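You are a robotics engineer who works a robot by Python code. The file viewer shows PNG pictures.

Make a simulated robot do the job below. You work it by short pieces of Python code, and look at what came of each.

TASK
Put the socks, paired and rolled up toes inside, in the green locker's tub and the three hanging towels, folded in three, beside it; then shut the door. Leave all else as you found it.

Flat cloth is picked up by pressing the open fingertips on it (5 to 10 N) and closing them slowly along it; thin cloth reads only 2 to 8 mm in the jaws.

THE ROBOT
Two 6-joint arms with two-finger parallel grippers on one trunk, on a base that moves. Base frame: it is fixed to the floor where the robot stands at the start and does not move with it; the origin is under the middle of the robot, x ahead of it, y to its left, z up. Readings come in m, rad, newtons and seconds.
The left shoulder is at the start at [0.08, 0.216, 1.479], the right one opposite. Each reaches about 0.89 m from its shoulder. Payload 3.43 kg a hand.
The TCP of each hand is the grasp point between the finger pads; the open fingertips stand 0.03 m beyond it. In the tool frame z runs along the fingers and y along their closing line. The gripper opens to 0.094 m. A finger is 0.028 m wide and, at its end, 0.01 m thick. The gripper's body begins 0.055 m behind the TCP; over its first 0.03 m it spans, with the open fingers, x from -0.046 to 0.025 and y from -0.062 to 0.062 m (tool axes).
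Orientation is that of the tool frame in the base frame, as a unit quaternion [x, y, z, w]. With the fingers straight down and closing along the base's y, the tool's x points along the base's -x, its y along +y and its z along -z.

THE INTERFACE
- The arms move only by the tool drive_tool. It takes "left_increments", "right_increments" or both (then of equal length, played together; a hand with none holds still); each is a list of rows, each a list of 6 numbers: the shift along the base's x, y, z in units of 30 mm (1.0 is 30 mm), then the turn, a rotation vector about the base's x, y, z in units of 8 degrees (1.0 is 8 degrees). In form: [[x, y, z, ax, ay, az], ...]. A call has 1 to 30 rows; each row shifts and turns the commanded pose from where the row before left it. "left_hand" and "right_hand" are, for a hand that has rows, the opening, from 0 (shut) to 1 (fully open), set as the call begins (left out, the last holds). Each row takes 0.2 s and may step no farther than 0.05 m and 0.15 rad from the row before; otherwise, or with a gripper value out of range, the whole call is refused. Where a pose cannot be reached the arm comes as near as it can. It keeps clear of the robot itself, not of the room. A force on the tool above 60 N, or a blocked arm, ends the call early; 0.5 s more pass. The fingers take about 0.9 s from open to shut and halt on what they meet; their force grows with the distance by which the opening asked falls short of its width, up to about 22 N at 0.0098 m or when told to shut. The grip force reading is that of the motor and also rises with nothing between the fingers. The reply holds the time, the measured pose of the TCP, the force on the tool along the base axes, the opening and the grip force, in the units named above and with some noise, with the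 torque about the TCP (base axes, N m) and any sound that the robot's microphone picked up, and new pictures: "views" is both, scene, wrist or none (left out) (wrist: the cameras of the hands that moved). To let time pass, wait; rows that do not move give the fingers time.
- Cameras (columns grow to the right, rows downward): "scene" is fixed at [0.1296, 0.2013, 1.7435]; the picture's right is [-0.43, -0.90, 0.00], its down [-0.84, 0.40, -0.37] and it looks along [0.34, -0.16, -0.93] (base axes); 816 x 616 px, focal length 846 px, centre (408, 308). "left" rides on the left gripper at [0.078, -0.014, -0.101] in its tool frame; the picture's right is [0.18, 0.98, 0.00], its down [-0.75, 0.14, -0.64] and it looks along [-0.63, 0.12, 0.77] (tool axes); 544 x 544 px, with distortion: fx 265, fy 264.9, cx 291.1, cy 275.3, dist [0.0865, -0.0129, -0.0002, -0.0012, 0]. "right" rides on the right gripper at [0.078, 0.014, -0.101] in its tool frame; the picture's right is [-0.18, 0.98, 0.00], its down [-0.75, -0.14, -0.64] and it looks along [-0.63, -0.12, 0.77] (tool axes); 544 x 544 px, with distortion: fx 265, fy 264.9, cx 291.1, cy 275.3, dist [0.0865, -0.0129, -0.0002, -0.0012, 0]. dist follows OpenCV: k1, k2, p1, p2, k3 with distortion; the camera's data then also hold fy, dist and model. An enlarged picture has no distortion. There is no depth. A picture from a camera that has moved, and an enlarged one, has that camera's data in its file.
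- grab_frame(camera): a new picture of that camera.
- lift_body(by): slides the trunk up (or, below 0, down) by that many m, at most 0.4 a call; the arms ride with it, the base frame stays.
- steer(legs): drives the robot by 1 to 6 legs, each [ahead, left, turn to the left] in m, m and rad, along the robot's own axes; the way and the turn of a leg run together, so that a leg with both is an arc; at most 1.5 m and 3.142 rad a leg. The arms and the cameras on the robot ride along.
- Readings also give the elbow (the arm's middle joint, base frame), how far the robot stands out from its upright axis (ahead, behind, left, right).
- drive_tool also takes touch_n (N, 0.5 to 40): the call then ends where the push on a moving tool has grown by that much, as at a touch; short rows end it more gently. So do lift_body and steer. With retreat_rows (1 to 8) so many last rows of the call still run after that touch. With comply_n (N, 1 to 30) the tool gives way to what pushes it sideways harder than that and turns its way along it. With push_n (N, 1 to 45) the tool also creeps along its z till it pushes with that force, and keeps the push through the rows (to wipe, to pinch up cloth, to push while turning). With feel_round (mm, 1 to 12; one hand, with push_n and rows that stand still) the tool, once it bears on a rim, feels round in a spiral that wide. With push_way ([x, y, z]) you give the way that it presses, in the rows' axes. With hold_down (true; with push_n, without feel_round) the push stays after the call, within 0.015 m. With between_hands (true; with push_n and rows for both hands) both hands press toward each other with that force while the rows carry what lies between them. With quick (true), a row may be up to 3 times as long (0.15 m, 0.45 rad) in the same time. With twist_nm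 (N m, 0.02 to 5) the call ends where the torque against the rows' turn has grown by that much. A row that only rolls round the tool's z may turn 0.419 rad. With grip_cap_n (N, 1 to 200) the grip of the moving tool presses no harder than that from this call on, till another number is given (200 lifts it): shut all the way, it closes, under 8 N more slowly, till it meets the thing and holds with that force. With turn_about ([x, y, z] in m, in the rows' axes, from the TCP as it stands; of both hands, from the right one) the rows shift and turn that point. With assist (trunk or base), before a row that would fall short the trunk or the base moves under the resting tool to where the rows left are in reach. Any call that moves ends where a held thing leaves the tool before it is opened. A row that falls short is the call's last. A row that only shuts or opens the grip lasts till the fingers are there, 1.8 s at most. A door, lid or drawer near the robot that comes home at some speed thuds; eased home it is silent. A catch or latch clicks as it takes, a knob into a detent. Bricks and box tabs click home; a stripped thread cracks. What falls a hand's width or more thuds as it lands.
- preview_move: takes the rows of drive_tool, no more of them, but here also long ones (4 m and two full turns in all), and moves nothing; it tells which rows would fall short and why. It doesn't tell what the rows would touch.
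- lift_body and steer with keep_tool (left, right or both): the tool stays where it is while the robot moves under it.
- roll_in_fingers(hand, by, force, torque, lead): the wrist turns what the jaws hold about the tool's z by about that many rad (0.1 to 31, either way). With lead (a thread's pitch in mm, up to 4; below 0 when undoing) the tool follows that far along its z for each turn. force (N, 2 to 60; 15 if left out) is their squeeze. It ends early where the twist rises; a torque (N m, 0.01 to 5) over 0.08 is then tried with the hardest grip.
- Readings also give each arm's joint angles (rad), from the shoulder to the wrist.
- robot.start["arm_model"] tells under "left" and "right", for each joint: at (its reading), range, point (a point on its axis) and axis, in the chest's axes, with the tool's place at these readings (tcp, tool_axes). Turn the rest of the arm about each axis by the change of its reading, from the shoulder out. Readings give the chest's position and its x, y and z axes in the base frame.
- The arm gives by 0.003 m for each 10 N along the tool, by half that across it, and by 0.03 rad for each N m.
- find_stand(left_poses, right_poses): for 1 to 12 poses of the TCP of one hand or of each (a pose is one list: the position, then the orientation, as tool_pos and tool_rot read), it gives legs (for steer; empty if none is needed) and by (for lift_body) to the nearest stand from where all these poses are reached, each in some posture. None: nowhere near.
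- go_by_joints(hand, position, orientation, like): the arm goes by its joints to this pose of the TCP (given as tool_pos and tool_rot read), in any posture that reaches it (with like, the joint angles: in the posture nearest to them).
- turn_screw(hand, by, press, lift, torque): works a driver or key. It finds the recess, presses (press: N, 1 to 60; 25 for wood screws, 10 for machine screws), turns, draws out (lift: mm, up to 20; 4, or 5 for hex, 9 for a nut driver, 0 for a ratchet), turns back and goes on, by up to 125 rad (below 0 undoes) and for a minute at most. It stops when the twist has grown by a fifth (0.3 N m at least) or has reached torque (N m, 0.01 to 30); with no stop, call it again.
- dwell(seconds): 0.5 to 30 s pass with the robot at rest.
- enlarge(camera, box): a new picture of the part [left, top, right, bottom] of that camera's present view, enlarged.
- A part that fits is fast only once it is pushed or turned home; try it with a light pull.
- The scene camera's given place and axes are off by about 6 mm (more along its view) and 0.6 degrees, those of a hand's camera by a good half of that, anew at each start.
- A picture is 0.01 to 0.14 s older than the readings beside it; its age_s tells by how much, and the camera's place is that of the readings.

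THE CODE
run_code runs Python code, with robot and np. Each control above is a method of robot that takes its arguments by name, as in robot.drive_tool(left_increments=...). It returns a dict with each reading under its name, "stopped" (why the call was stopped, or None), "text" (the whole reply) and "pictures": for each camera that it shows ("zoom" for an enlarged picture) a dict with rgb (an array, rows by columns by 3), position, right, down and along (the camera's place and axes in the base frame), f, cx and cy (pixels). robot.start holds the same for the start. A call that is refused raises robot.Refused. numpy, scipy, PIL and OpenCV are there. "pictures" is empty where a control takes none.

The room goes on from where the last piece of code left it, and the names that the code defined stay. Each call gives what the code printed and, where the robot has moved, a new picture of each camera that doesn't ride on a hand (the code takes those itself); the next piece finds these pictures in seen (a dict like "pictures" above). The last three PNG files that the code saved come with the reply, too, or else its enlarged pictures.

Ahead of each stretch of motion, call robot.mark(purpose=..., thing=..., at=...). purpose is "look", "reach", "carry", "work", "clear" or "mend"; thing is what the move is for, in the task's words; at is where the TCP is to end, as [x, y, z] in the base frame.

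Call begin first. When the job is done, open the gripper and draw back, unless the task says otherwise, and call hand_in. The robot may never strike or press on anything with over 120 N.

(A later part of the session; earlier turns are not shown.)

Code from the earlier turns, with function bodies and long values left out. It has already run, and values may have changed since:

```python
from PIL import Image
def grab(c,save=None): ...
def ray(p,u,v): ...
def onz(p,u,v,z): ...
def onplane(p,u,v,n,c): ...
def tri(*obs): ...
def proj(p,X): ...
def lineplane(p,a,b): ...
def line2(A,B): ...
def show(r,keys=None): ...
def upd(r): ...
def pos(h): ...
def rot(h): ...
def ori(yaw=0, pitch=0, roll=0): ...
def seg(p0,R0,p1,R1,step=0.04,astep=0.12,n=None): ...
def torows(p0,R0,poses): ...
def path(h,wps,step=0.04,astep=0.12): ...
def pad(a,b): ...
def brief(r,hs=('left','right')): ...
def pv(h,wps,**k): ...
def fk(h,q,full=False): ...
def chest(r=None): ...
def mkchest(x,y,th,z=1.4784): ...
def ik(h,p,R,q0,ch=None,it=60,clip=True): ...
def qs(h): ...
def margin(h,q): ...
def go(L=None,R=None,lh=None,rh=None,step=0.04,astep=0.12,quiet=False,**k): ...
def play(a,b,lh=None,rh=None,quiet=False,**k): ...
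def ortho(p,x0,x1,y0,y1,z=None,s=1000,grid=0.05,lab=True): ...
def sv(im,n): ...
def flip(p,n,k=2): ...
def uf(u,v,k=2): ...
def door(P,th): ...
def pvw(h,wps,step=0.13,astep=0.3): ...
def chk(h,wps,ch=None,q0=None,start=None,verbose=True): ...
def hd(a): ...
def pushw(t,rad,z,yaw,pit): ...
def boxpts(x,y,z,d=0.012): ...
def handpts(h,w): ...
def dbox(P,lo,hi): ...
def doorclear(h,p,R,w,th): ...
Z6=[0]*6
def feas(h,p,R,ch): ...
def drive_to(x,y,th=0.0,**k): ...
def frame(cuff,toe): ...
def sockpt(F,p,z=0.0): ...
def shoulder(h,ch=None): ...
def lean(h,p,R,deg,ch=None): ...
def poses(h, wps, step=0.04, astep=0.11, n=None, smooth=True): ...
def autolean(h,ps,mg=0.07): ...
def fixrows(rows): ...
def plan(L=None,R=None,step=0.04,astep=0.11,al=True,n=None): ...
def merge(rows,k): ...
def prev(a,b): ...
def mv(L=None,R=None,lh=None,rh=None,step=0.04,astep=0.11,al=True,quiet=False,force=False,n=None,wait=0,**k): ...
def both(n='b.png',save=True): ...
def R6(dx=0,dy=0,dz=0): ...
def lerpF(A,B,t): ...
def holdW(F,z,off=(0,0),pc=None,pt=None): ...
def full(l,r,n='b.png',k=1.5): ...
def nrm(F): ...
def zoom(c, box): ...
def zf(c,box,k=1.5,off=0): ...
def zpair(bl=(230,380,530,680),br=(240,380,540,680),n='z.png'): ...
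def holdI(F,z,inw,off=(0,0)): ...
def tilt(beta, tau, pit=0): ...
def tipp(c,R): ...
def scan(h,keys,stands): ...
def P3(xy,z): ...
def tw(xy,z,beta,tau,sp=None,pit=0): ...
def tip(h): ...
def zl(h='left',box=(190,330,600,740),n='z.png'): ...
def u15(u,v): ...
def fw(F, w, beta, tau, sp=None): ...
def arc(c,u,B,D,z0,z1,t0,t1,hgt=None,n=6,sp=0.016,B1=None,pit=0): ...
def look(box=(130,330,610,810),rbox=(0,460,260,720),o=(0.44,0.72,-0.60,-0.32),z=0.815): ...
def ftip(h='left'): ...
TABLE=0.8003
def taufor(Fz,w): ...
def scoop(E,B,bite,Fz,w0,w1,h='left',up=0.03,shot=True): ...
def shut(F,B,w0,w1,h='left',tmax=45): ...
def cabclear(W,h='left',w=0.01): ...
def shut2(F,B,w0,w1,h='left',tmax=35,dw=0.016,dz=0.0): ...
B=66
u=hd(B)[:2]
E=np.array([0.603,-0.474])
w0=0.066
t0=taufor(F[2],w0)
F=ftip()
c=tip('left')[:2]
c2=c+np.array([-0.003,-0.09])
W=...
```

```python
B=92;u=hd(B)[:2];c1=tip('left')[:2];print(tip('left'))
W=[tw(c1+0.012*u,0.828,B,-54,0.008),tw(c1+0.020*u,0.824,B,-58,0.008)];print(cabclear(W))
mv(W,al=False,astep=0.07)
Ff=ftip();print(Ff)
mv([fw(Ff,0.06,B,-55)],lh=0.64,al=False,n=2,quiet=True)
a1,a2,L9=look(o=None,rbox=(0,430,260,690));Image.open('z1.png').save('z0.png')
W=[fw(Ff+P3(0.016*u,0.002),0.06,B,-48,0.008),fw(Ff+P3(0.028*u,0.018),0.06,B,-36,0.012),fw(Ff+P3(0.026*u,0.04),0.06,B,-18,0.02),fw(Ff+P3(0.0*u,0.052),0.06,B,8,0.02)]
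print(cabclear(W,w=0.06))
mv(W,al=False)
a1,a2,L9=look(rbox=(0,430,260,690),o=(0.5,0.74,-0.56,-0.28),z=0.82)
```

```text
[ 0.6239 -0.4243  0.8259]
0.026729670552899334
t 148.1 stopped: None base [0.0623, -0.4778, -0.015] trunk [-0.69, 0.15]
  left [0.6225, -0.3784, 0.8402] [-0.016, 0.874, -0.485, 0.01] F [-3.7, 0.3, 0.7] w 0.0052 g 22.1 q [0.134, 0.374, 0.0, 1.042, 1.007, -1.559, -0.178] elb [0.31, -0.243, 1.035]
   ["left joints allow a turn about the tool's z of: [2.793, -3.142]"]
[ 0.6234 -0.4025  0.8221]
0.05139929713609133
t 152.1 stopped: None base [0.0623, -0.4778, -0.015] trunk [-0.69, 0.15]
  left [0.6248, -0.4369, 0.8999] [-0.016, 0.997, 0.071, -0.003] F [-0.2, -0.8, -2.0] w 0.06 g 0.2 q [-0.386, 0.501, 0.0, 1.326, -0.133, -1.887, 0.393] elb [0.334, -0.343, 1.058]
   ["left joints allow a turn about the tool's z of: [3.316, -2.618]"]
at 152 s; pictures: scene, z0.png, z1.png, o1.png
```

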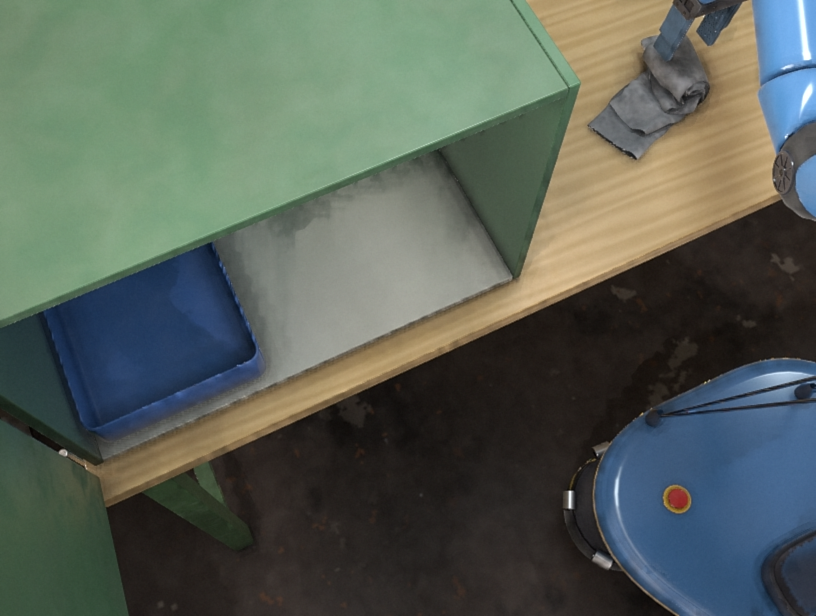

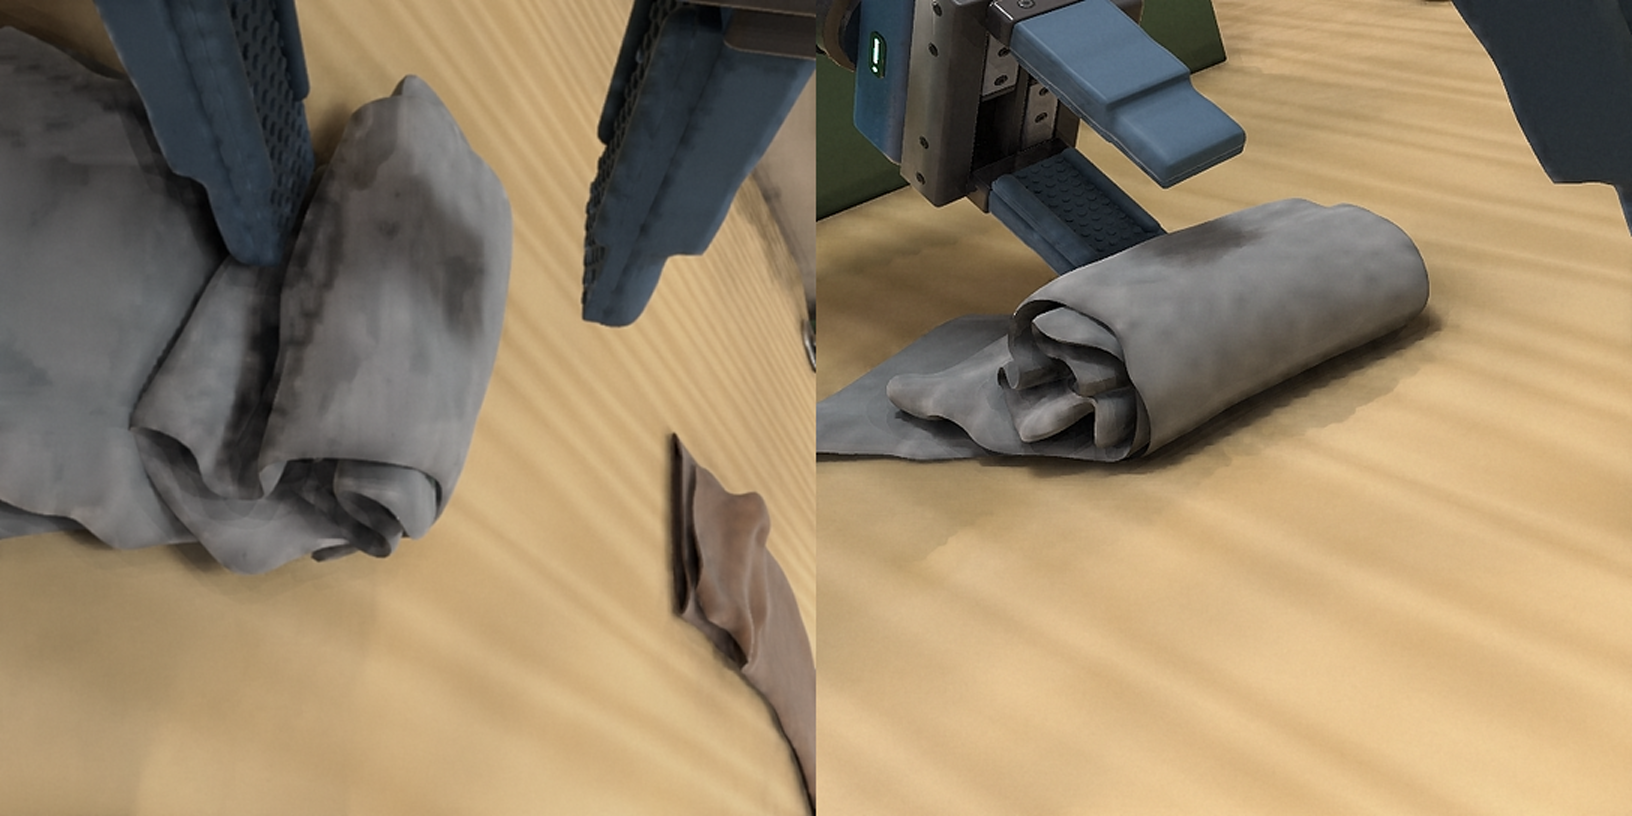

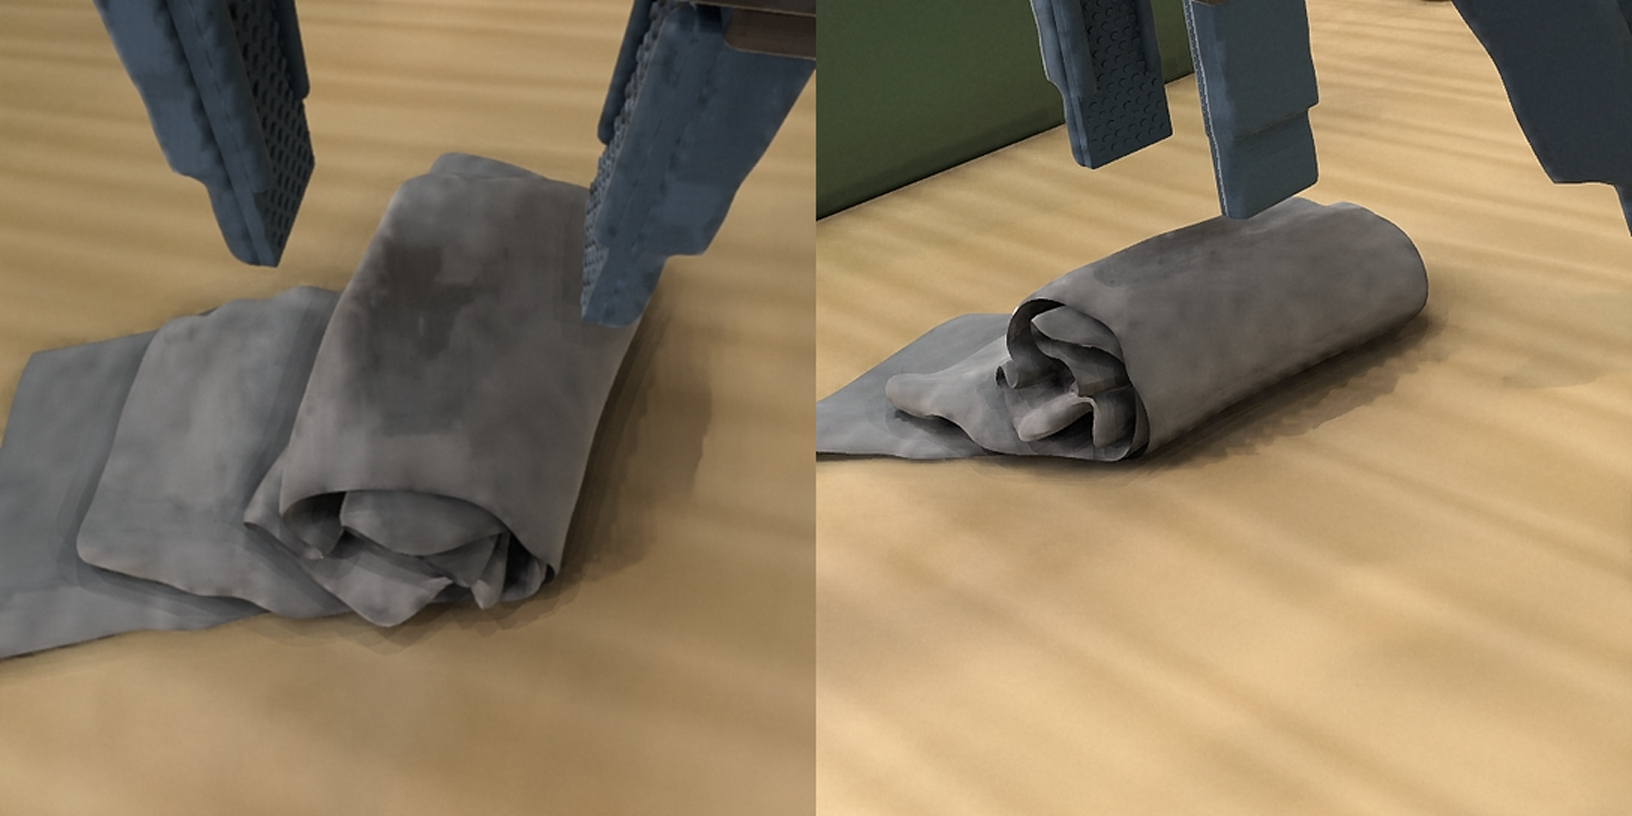

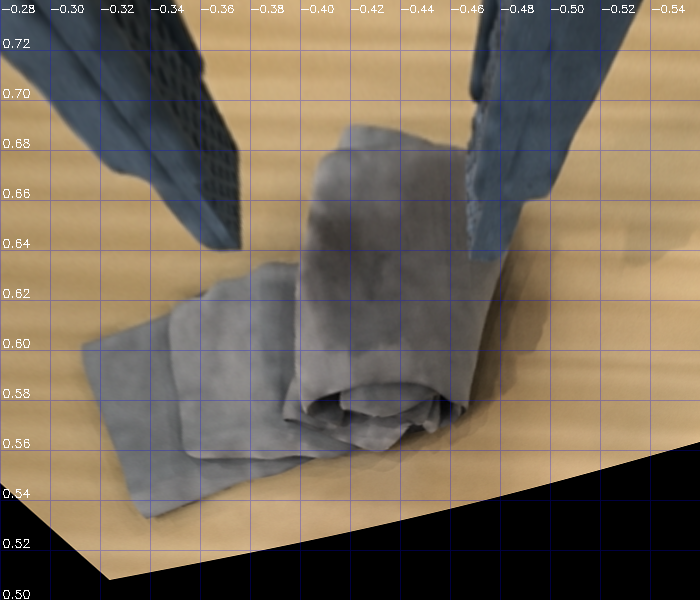

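```python
B=81;u=hd(B)[:2];E=np.array([0.616,-0.473]);w0=0.072;t0=33
# rear fingertip on the table 6 mm behind the roll
def rw(Rr,w,beta,tau,sp=None):
    R=tilt(beta,tau);c=np.array(Rr,float)+w/2*R.apply([0,1,0]);o=(tipp(c,R),R);return o+(sp,) if sp else o
def rz(tau): return TABLE+0.0005+0.009*np.sin(np.radians(tau))
Rr=P3(E-0.008*u,rz(t0))
W=[rw(Rr+P3(-0.008*u,0.03),w0,B,25,0.02),rw(Rr,w0,B,t0,0.01)]
chk('left',W)
mv(W,lh=w0/0.094,al=False)
a1,a2,L9=look(o=None,rbox=(0,430,260,690))
```

```text
l [ 0.617 -0.469  0.878] err 0.0000 marg 0.14 j5 dq 0.10 ec 0.287 q [-0.55  0.56  1.11 -0.41 -1.83  0.34] elb [ 0.33 -0.38  1.07] wr [ 0.6  -0.55  1.06]
l [ 0.617 -0.467  0.85 ] err 0.0000 marg 0.22 j5 dq 0.12 ec 0.288 q [-0.59  0.61  0.88 -0.52 -1.74  0.42] elb [ 0.34 -0.4   1.08] wr [ 0.6  -0.58  1.02]
t 153.7 stopped: None base [0.0623, -0.4778, -0.015] trunk [-0.69, 0.15]
  left [0.617, -0.4664, 0.8506] [0.074, 0.956, 0.283, 0.02] F [1.7, -0.6, -2.1] w 0.0717 g 0.0 q [-0.59, 0.618, 0.0, 0.874, -0.52, -1.744, 0.421] elb [0.342, -0.399, 1.085]
   ["left joints allow a turn about the tool's z of: [3.316, -2.443]"]
at 154 s; pictures: scene, z1.png
```

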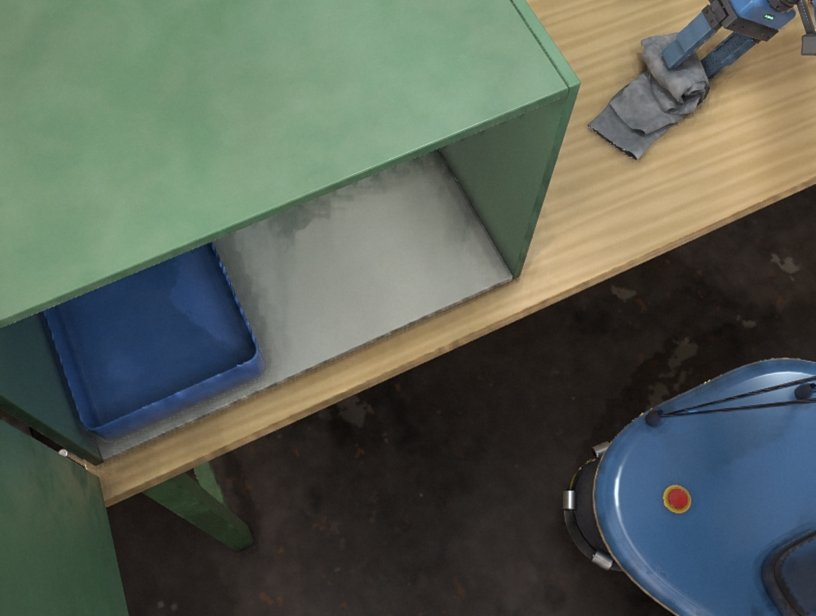

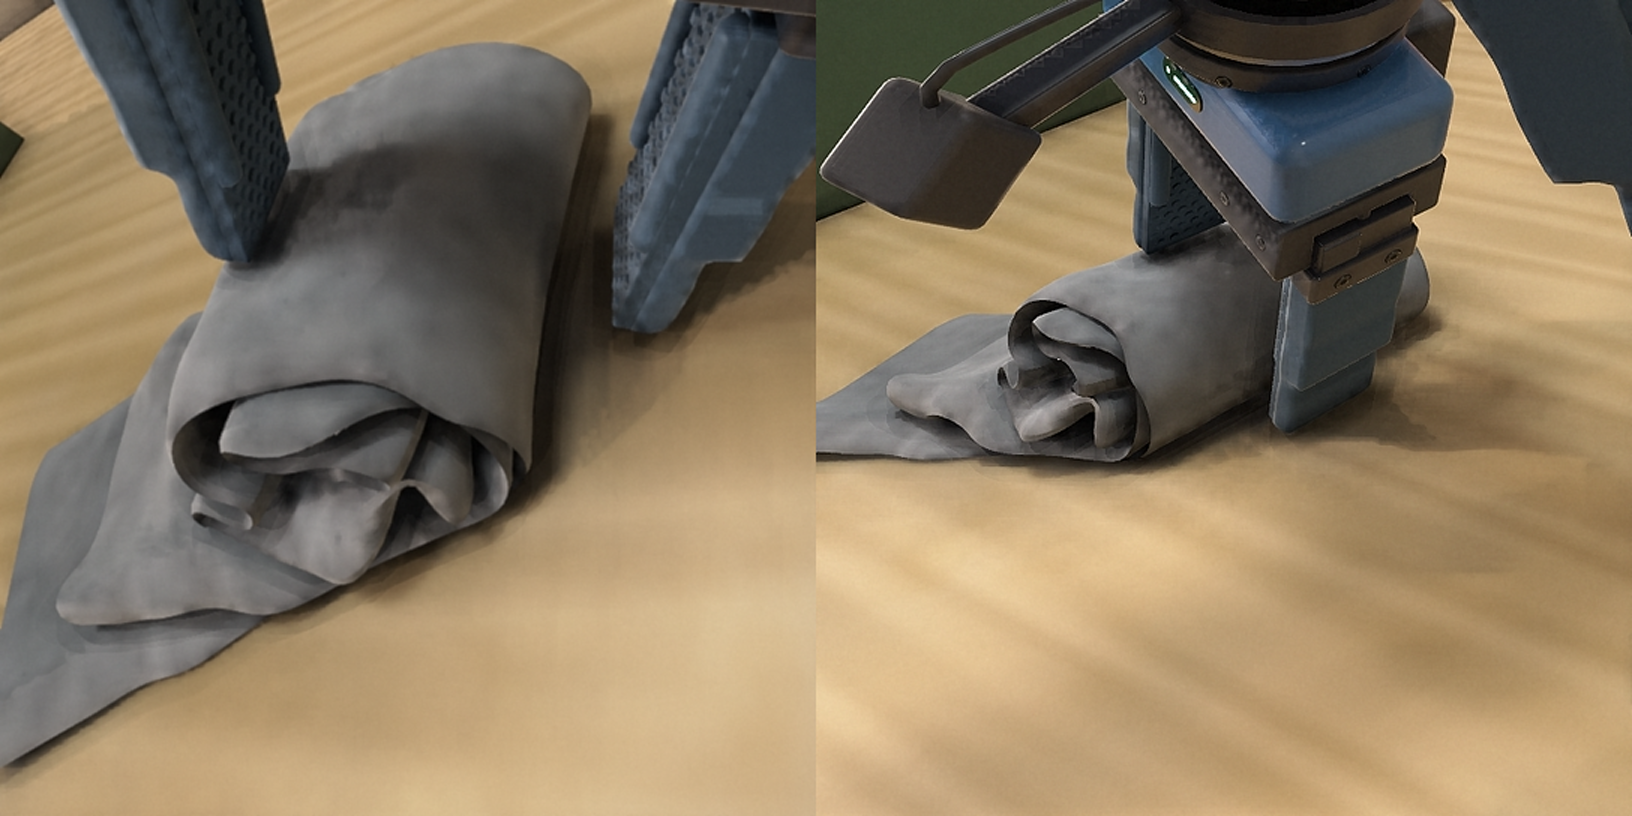

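```python
def tgrip(B,w0,w1,tau,h='left',n=3):
    u=hd(B)[:2];F=ftip(h)
    for i in range(1,n+1):
        w=w0+(w1-w0)*i/n;ps=[rw(P3(F[:2]-w*np.cos(np.radians(tau))*u,rz(tau)),w,B,tau)]
        rows=torows(pos(h),rot(h),ps)
        if i==n: rows+=[Z6]
        r=play(rows if h=='left' else None,rows if h=='right' else None,quiet=True,**{h[0]+'h':0.0 if i==n else w/0.094})
        print('  w %.4f asked %.4f F'%(r[h+'_gripper_width'],w),r[h+'_ft_force'],'g',r[h+'_grip_force'])
        if r['stopped']: break
tgrip(B,0.072,0.018,33)
a1,a2,L9=look(o=None,rbox=(0,430,260,690))
```

```text
w 0.0539 asked 0.0540 F [0.6, -4.2, -2.3] g 0.3
  w 0.0357 asked 0.0360 F [1.3, -2.9, 1.0] g 0.4
  w 0.0155 asked 0.0180 F [3.8, -2.5, 3.9] g 22.3
at 157 s; pictures: scene, z1.png
```

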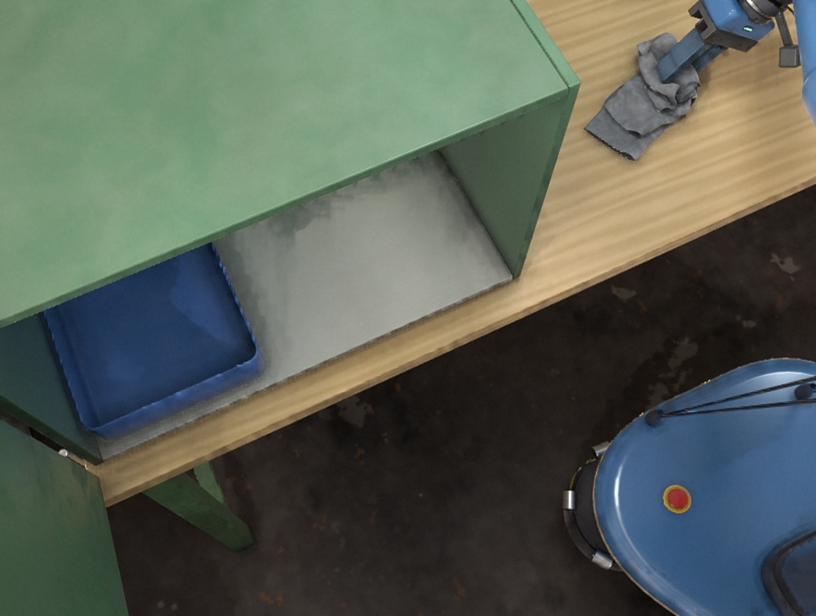

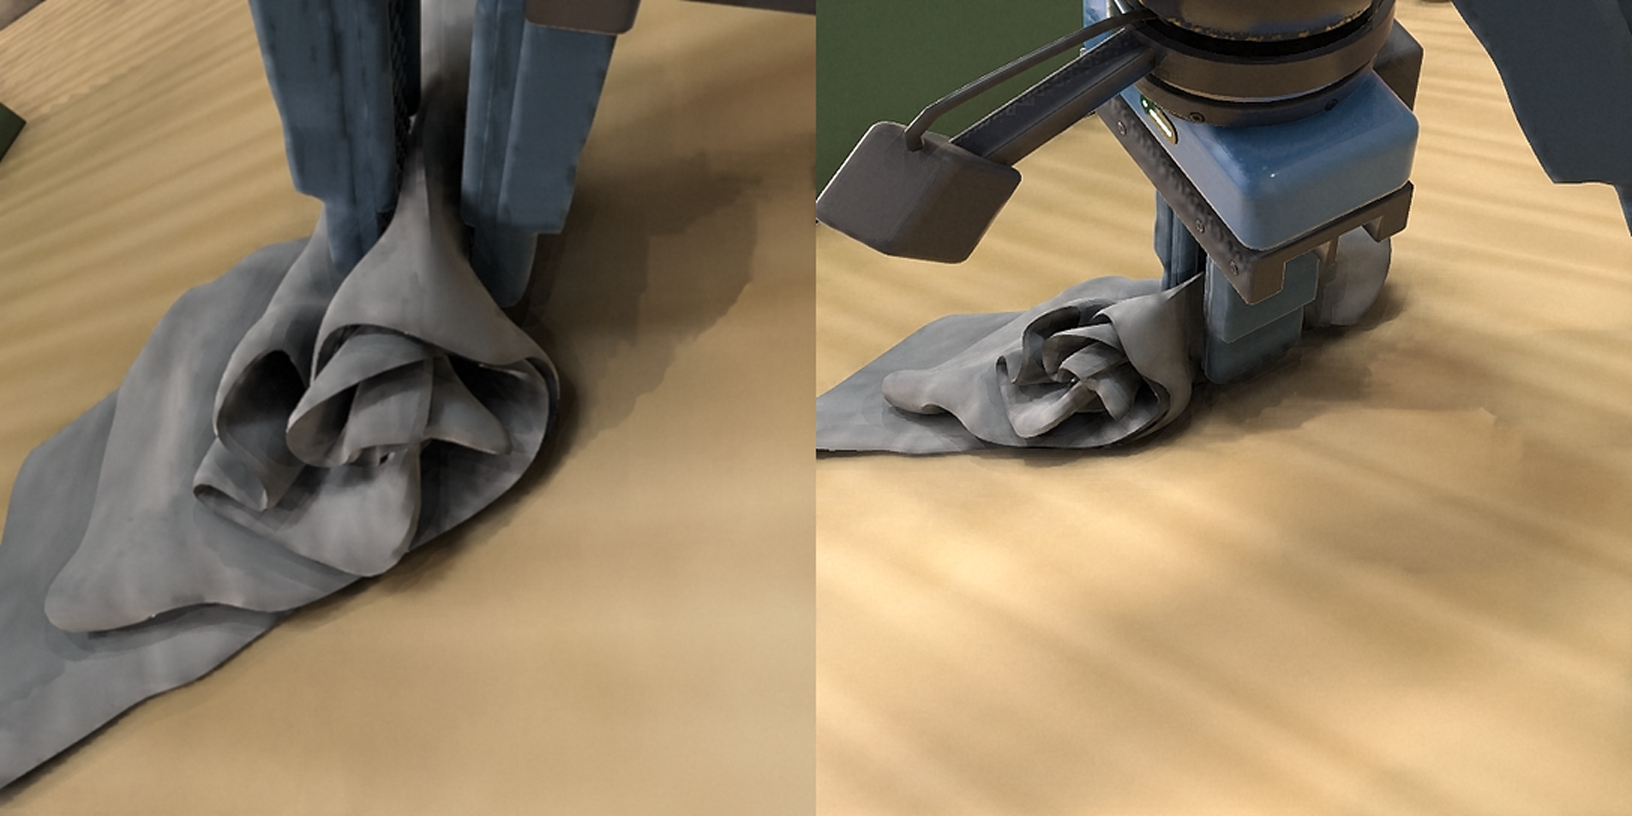

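```python
c=tip('left')[:2];print(tip('left'))
c2=c+np.array([0.008,-0.02])
W=[tw(c2,0.818,84,30,0.01)]+arc(c2,hd(116)[:2],84,0.068,0.818,0.822,30,-57,hgt=0.024,B1=104,n=7)
chk('left',W);print(cabclear(W))
assert cabclear(W)>0.02
mv(W,al=False,astep=0.1)
a1,a2,L9=look(o=None,rbox=(0,430,260,690))
```

```text
[ 0.6237 -0.4279  0.8122]
l [ 0.63  -0.463  0.844] err 0.0000 marg 0.32 j5 dq 0.10 ec 0.306 q [-0.55  0.66  0.79 -0.47 -1.69  0.46] elb [ 0.36 -0.4   1.1 ] wr [ 0.62 -0.56  1.02]
l [ 0.63  -0.453  0.857] err 0.0000 marg 0.26 j5 dq 0.12 ec 0.303 q [-0.46  0.56  1.08 -0.25 -1.74  0.38] elb [ 0.34 -0.36  1.07] wr [ 0.63 -0.51  1.05]
l [ 0.626 -0.437  0.866] err 0.0000 marg 0.25 j5 dq 0.08 ec 0.303 q [-0.34  0.46  1.28 -0.02 -1.76  0.34] elb [ 0.33 -0.33  1.05] wr [ 0.63 -0.44  1.07]
l [ 0.62  -0.417  0.87 ] err 0.0000 marg 0.26 j5 dq 0.08 ec 0.303 q [-0.21  0.38  1.41  0.22 -1.73  0.31] elb [ 0.31 -0.3   1.04] wr [ 0.62 -0.37  1.07]
l [ 0.612 -0.397  0.868] err 0.0000 marg 0.30 j5 dq 0.08 ec 0.302 q [-0.08  0.3   1.47  0.47 -1.67  0.25] elb [ 0.29 -0.28  1.02] wr [ 0.6  -0.3   1.05]
l [ 0.605 -0.379  0.861] err 0.0000 marg 0.37 j5 dq 0.08 ec 0.300 q [ 0.05  0.24  1.44  0.72 -1.59  0.15] elb [ 0.27 -0.26  1.02] wr [ 0.59 -0.24  1.01]
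l [ 0.599 -0.365  0.848] err 0.0000 marg 0.45 j5 dq 0.09 ec 0.300 q [ 0.16  0.21  1.32  0.97 -1.51 -0.01] elb [ 0.25 -0.25  1.01] wr [ 0.57 -0.2   0.96]
l [ 0.596 -0.362  0.838] err 0.0000 marg 0.54 j5 dq 0.05 ec 0.295 q [ 0.18  0.18  1.32  1.   -1.47 -0.02] elb [ 0.24 -0.25  1.01] wr [ 0.55 -0.2   0.95]
0.008389256076582627
Traceback (most recent call last):
  File "code65", line 6, in <module>
    assert cabclear(W)>0.02
           ^^^^^^^^^^^^^^^^
AssertionError
at 157 s; pictures: none, as the robot has not moved
```

```python
c2=c+np.array([0.012,-0.05])
W=[tw(c2,0.819,84,26,0.016)]+arc(c2,hd(114)[:2],84,0.068,0.819,0.822,26,-57,hgt=0.024,B1=102,n=7)
print(chk('left',W,verbose=False),cabclear(W))
assert cabclear(W)>0.02
mv(W,al=False,astep=0.1)
a1,a2,L9=look(o=None,rbox=(0,430,260,690))
```

```text
(array([ 0.1068,  0.2111,  0.    ,  1.2787,  1.0003, -1.4319, -0.0058]), np.float64(4.2986016678349055e-05), np.float64(0.2853993667633774), np.float64(0.29722164136387286)) 0.037029010394865766
t 161.1 stopped: None base [0.0623, -0.4778, -0.015] trunk [-0.69, 0.15]
  left [0.6026, -0.3898, 0.8369] [-0.092, 0.874, -0.475, 0.051] F [-4.4, 0.5, 3.0] w 0.0138 g 22.5 q [0.11, 0.208, 0.0, 1.279, 1.002, -1.429, -0.01] elb [0.255, -0.252, 1.012]
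   ["left joints allow a turn about the tool's z of: [2.967, -2.967]"]
at 161 s; pictures: scene, z1.png
```

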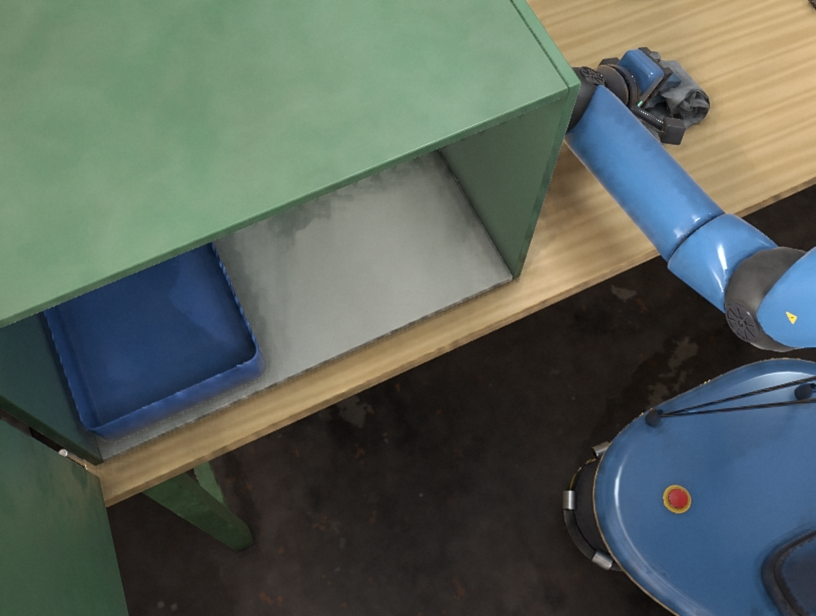

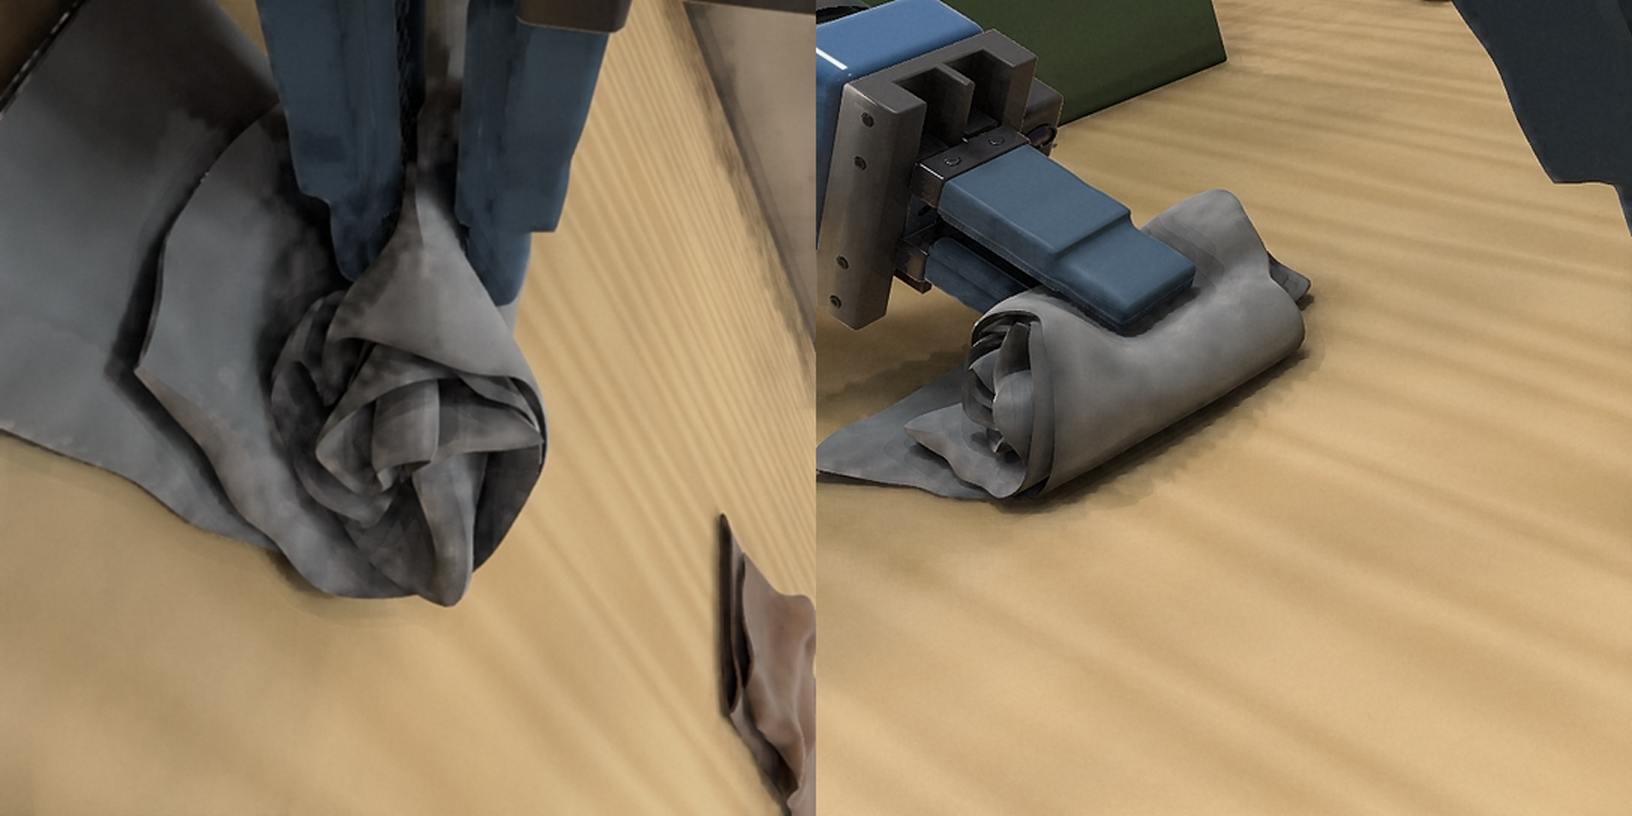

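```python
def letgo(B,tau,h='left',w=0.066,back=0.0,tend=12,B1=None,hup=0.05):
    u=hd(B)[:2];Ff=ftip(h);print(Ff);K=h[0].upper();B1=B if B1 is None else B1
    mv(**{K:[fw(Ff,w,B,tau+3)],h[0]+'h':w/0.094},al=False,n=2,quiet=True)
    z=max(0.818,Ff[2])-Ff[2]
    W=[fw(Ff+P3(0.020*u,0.002),w,B,tau+9,0.008),fw(Ff+P3(0.034*u,0.018+z/2),w,B,-36,0.012),fw(Ff+P3(0.032*u,0.04+z),w,B,-16,0.02),fw(Ff+P3(back*u,hup+0.008+z),w,B1,tend,0.02)]
    cc=cabclear(W,h,w=w);print('clear',cc);assert cc>0.012
    mv(**{K:W},al=False)
letgo(102,-57,back=0.012)
a1,a2,L9=look(rbox=(0,430,260,690),o=(0.5,0.74,-0.56,-0.28),z=0.82)
```

```text
[ 0.6071 -0.4107  0.8148]
clear 0.0541234766848397
t 165.4 stopped: None base [0.0623, -0.4778, -0.015] trunk [-0.69, 0.15]
  left [0.6134, -0.437, 0.8987] [-0.105, 0.989, 0.104, -0.015] F [1.7, -2.3, -1.2] w 0.0656 g 0.0 q [-0.41, 0.506, 0.0, 1.306, -0.176, -1.937, 0.581] elb [0.334, -0.348, 1.06]
   ["left joints allow a turn about the tool's z of: [3.491, -2.269]"]
at 165 s; pictures: scene, z1.png, o1.png
```

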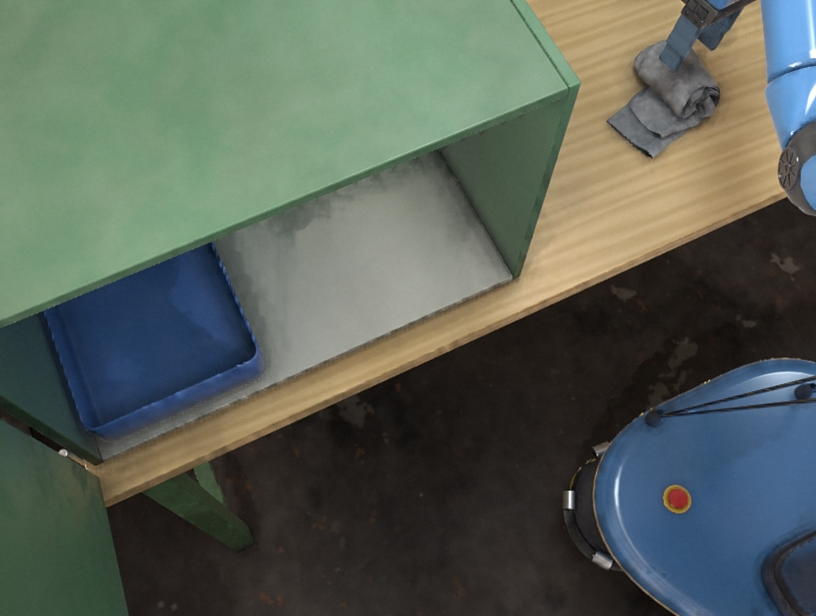

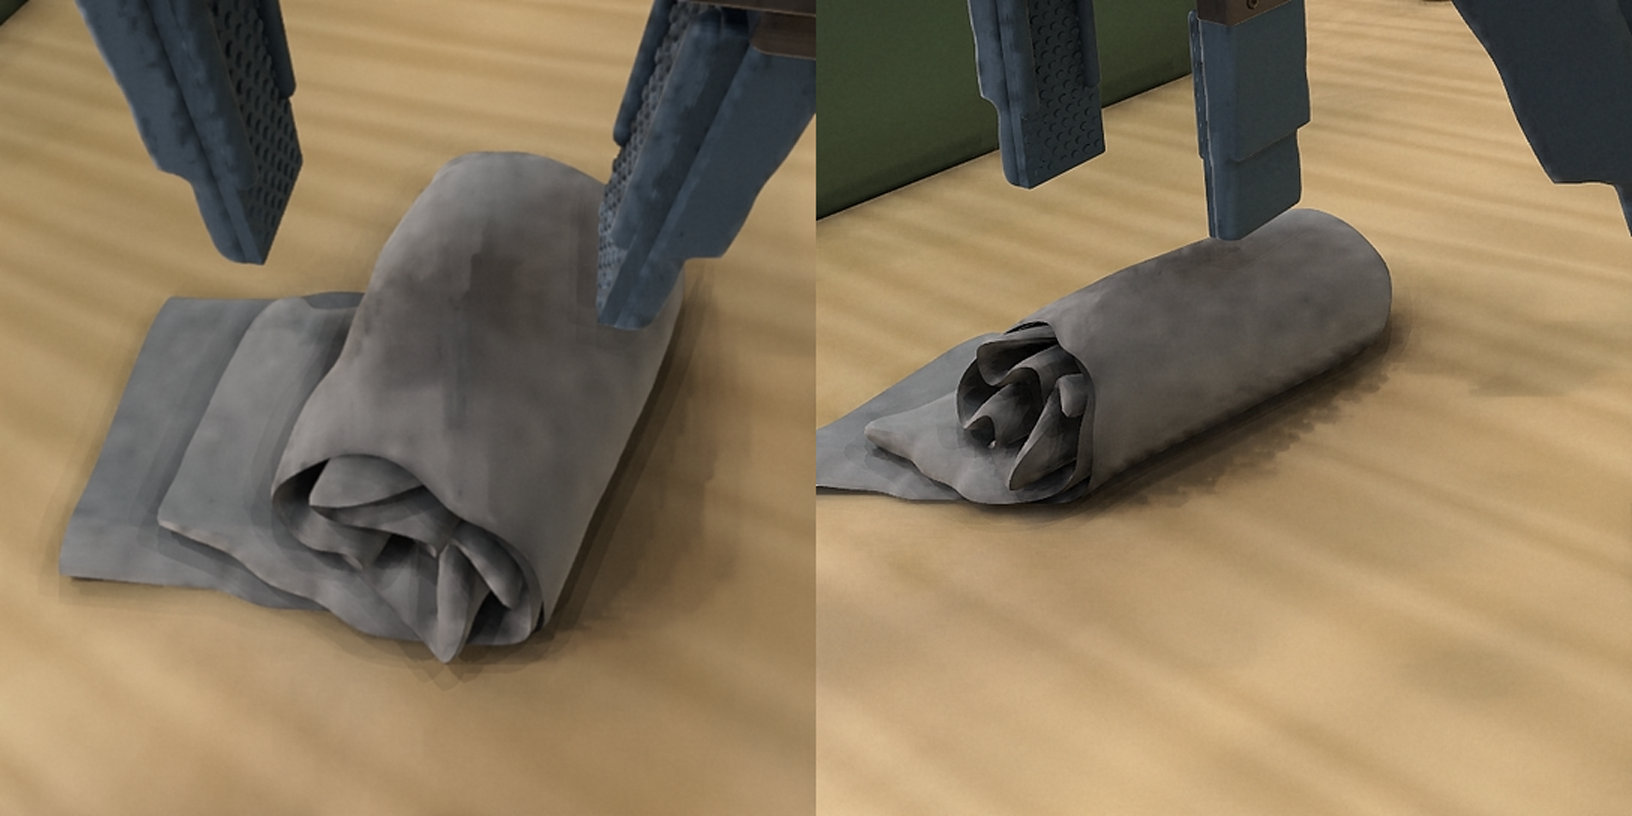

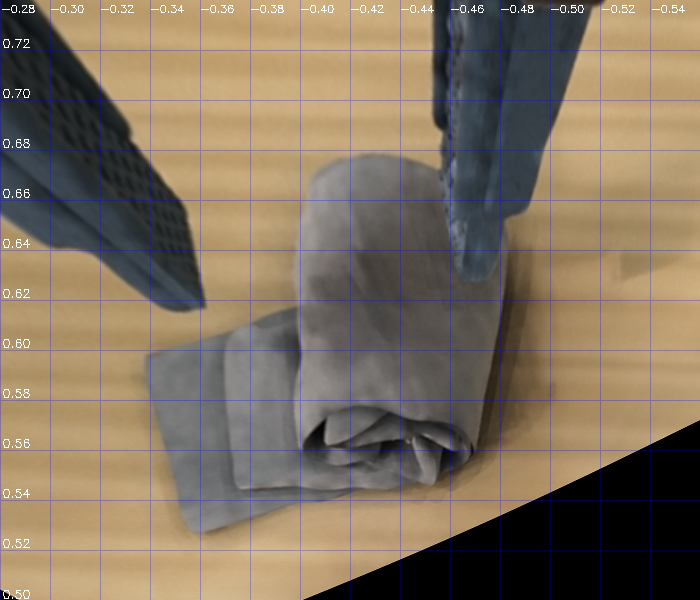

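```python
B=86;u=hd(B)[:2];E=np.array([0.604,-0.476]);w0=0.052;t0=36
Rr=P3(E-0.007*u,rz(t0))
W=[rw(Rr+P3(-0.010*u,0.032),w0,B,28,0.02),rw(Rr+P3(-0.004*u,0.008),w0,B,t0,0.012),rw(Rr,w0,B,t0,0.008)]
mv(W,lh=w0/0.094,al=False,quiet=True)
a1,a2,L9=look(o=None,rbox=(0,430,260,690));Image.open('z1.png').save('z0.png')
tgrip(B,w0,0.011,t0,n=2)
a1,a2,L9=look(o=None,rbox=(0,430,260,690));print(tip('left'))
```

```text
w 0.0316 asked 0.0315 F [2.1, -4.8, -1.7] g 0.2
  w 0.0110 asked 0.0110 F [2.9, -2.3, 4.5] g 22.2
[ 0.6055 -0.445   0.8124]
at 170 s; pictures: scene, z0.png, z1.png
```

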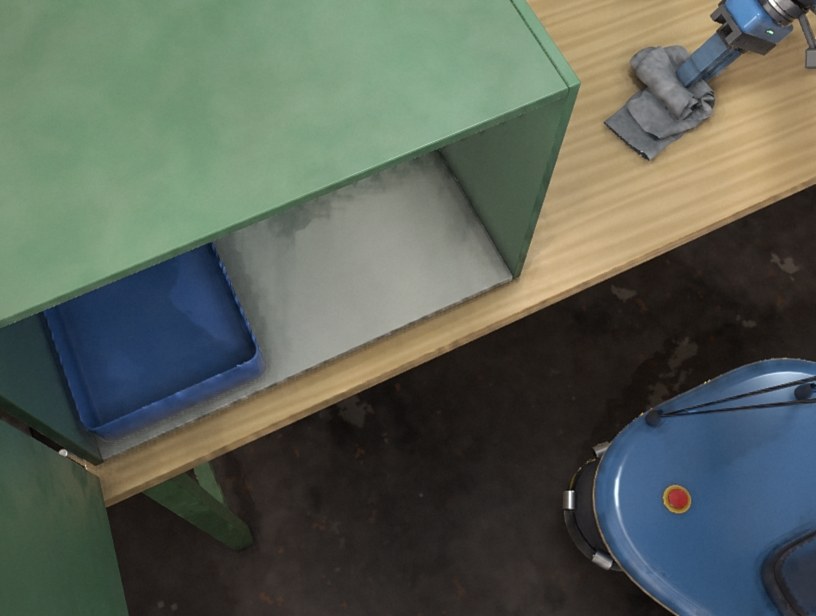

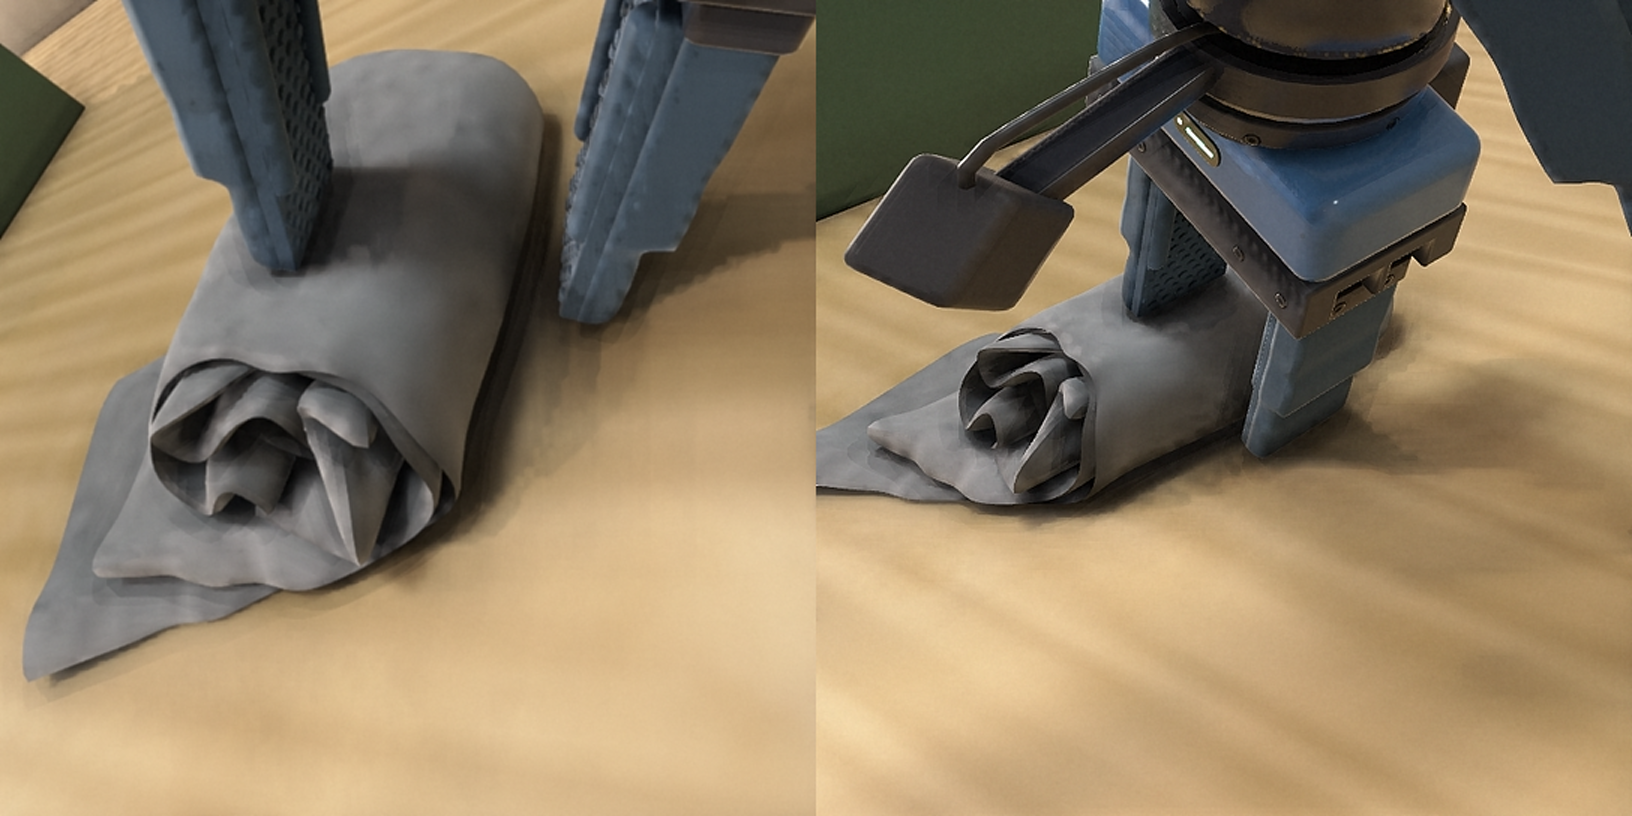

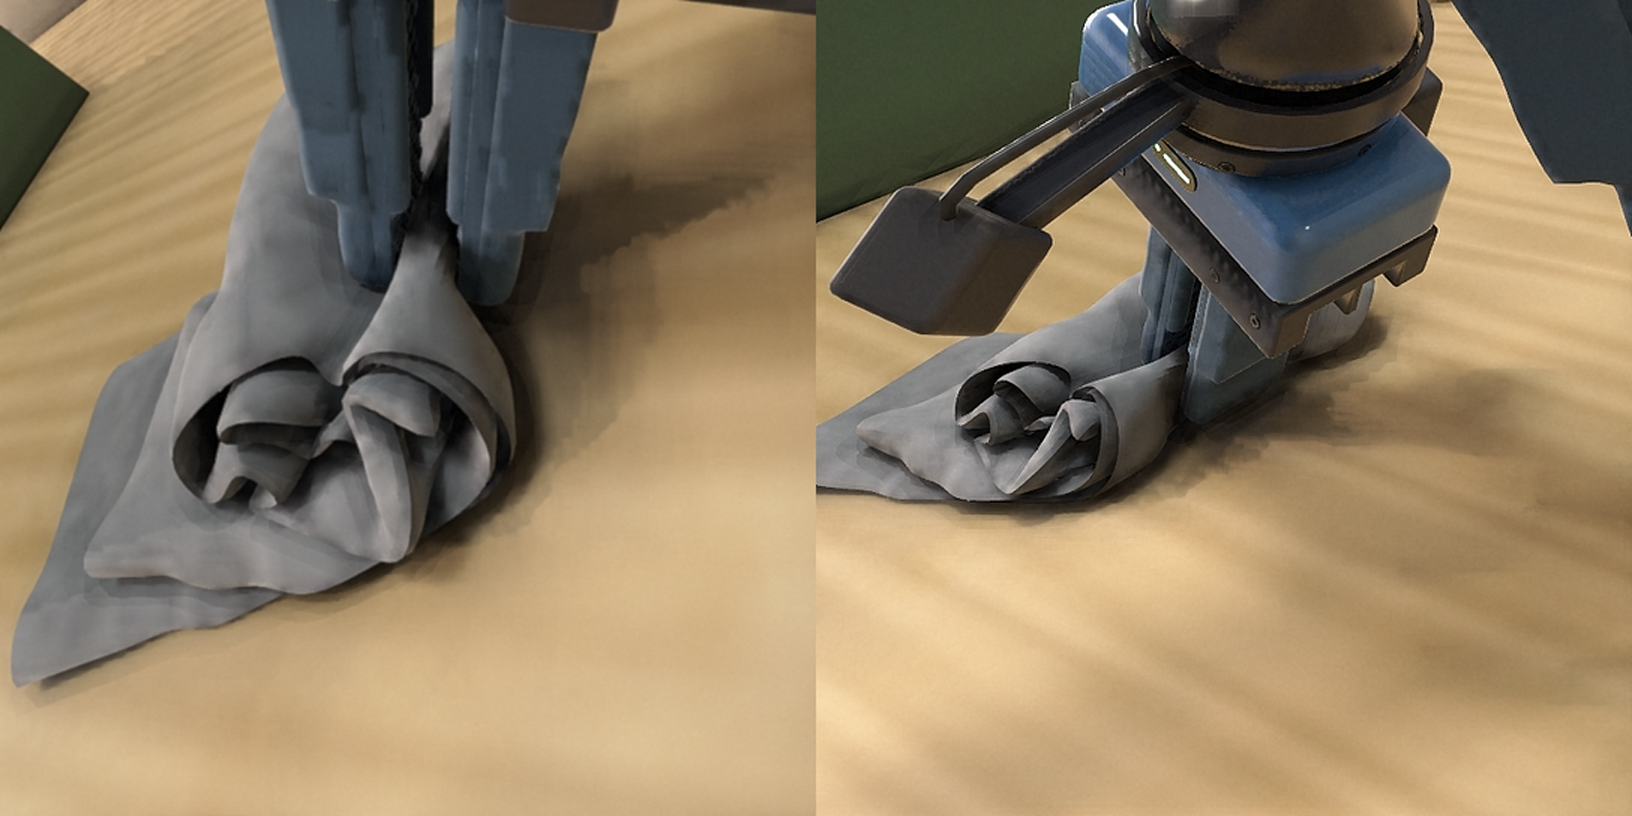

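```python
c=tip('left')[:2];c2=c+np.array([0.014,-0.065]);v=hd(108)[:2]
W=[tw(c2,0.818,86,28,0.018)]+[tw(c2+s*v,z,b,t,0.014) for s,z,b,t in [(0.008,0.835,88,10),(0.025,0.846,91,-15),(0.048,0.845,94,-40),(0.075,0.835,97,-55),(0.098,0.823,98,-58)]]
print(chk('left',W,verbose=False),cabclear(W))
assert cabclear(W)>0.02
mv(W,al=False,astep=0.1)
a1,a2,L9=look(o=None,rbox=(0,430,260,690))
```

```text
(array([ 0.116 ,  0.1966,  0.    ,  1.2905,  1.0161, -1.4977, -0.0523]), np.float64(0.00018963503011034286), np.float64(0.2674093584782231), np.float64(0.29255256971335475)) 0.03641181354106866
t 175.4 stopped: None base [0.0623, -0.4778, -0.015] trunk [-0.69, 0.15]
  left [0.5864, -0.3913, 0.8374] [-0.059, 0.868, -0.492, 0.036] F [-2.8, -1.5, 6.5] w 0.0091 g 18.6 q [0.12, 0.199, 0.0, 1.272, 1.035, -1.494, -0.075] elb [0.252, -0.251, 1.011]
   ["left joints allow a turn about the tool's z of: [2.793, -2.967]"]
at 175 s; pictures: scene, z1.png
```

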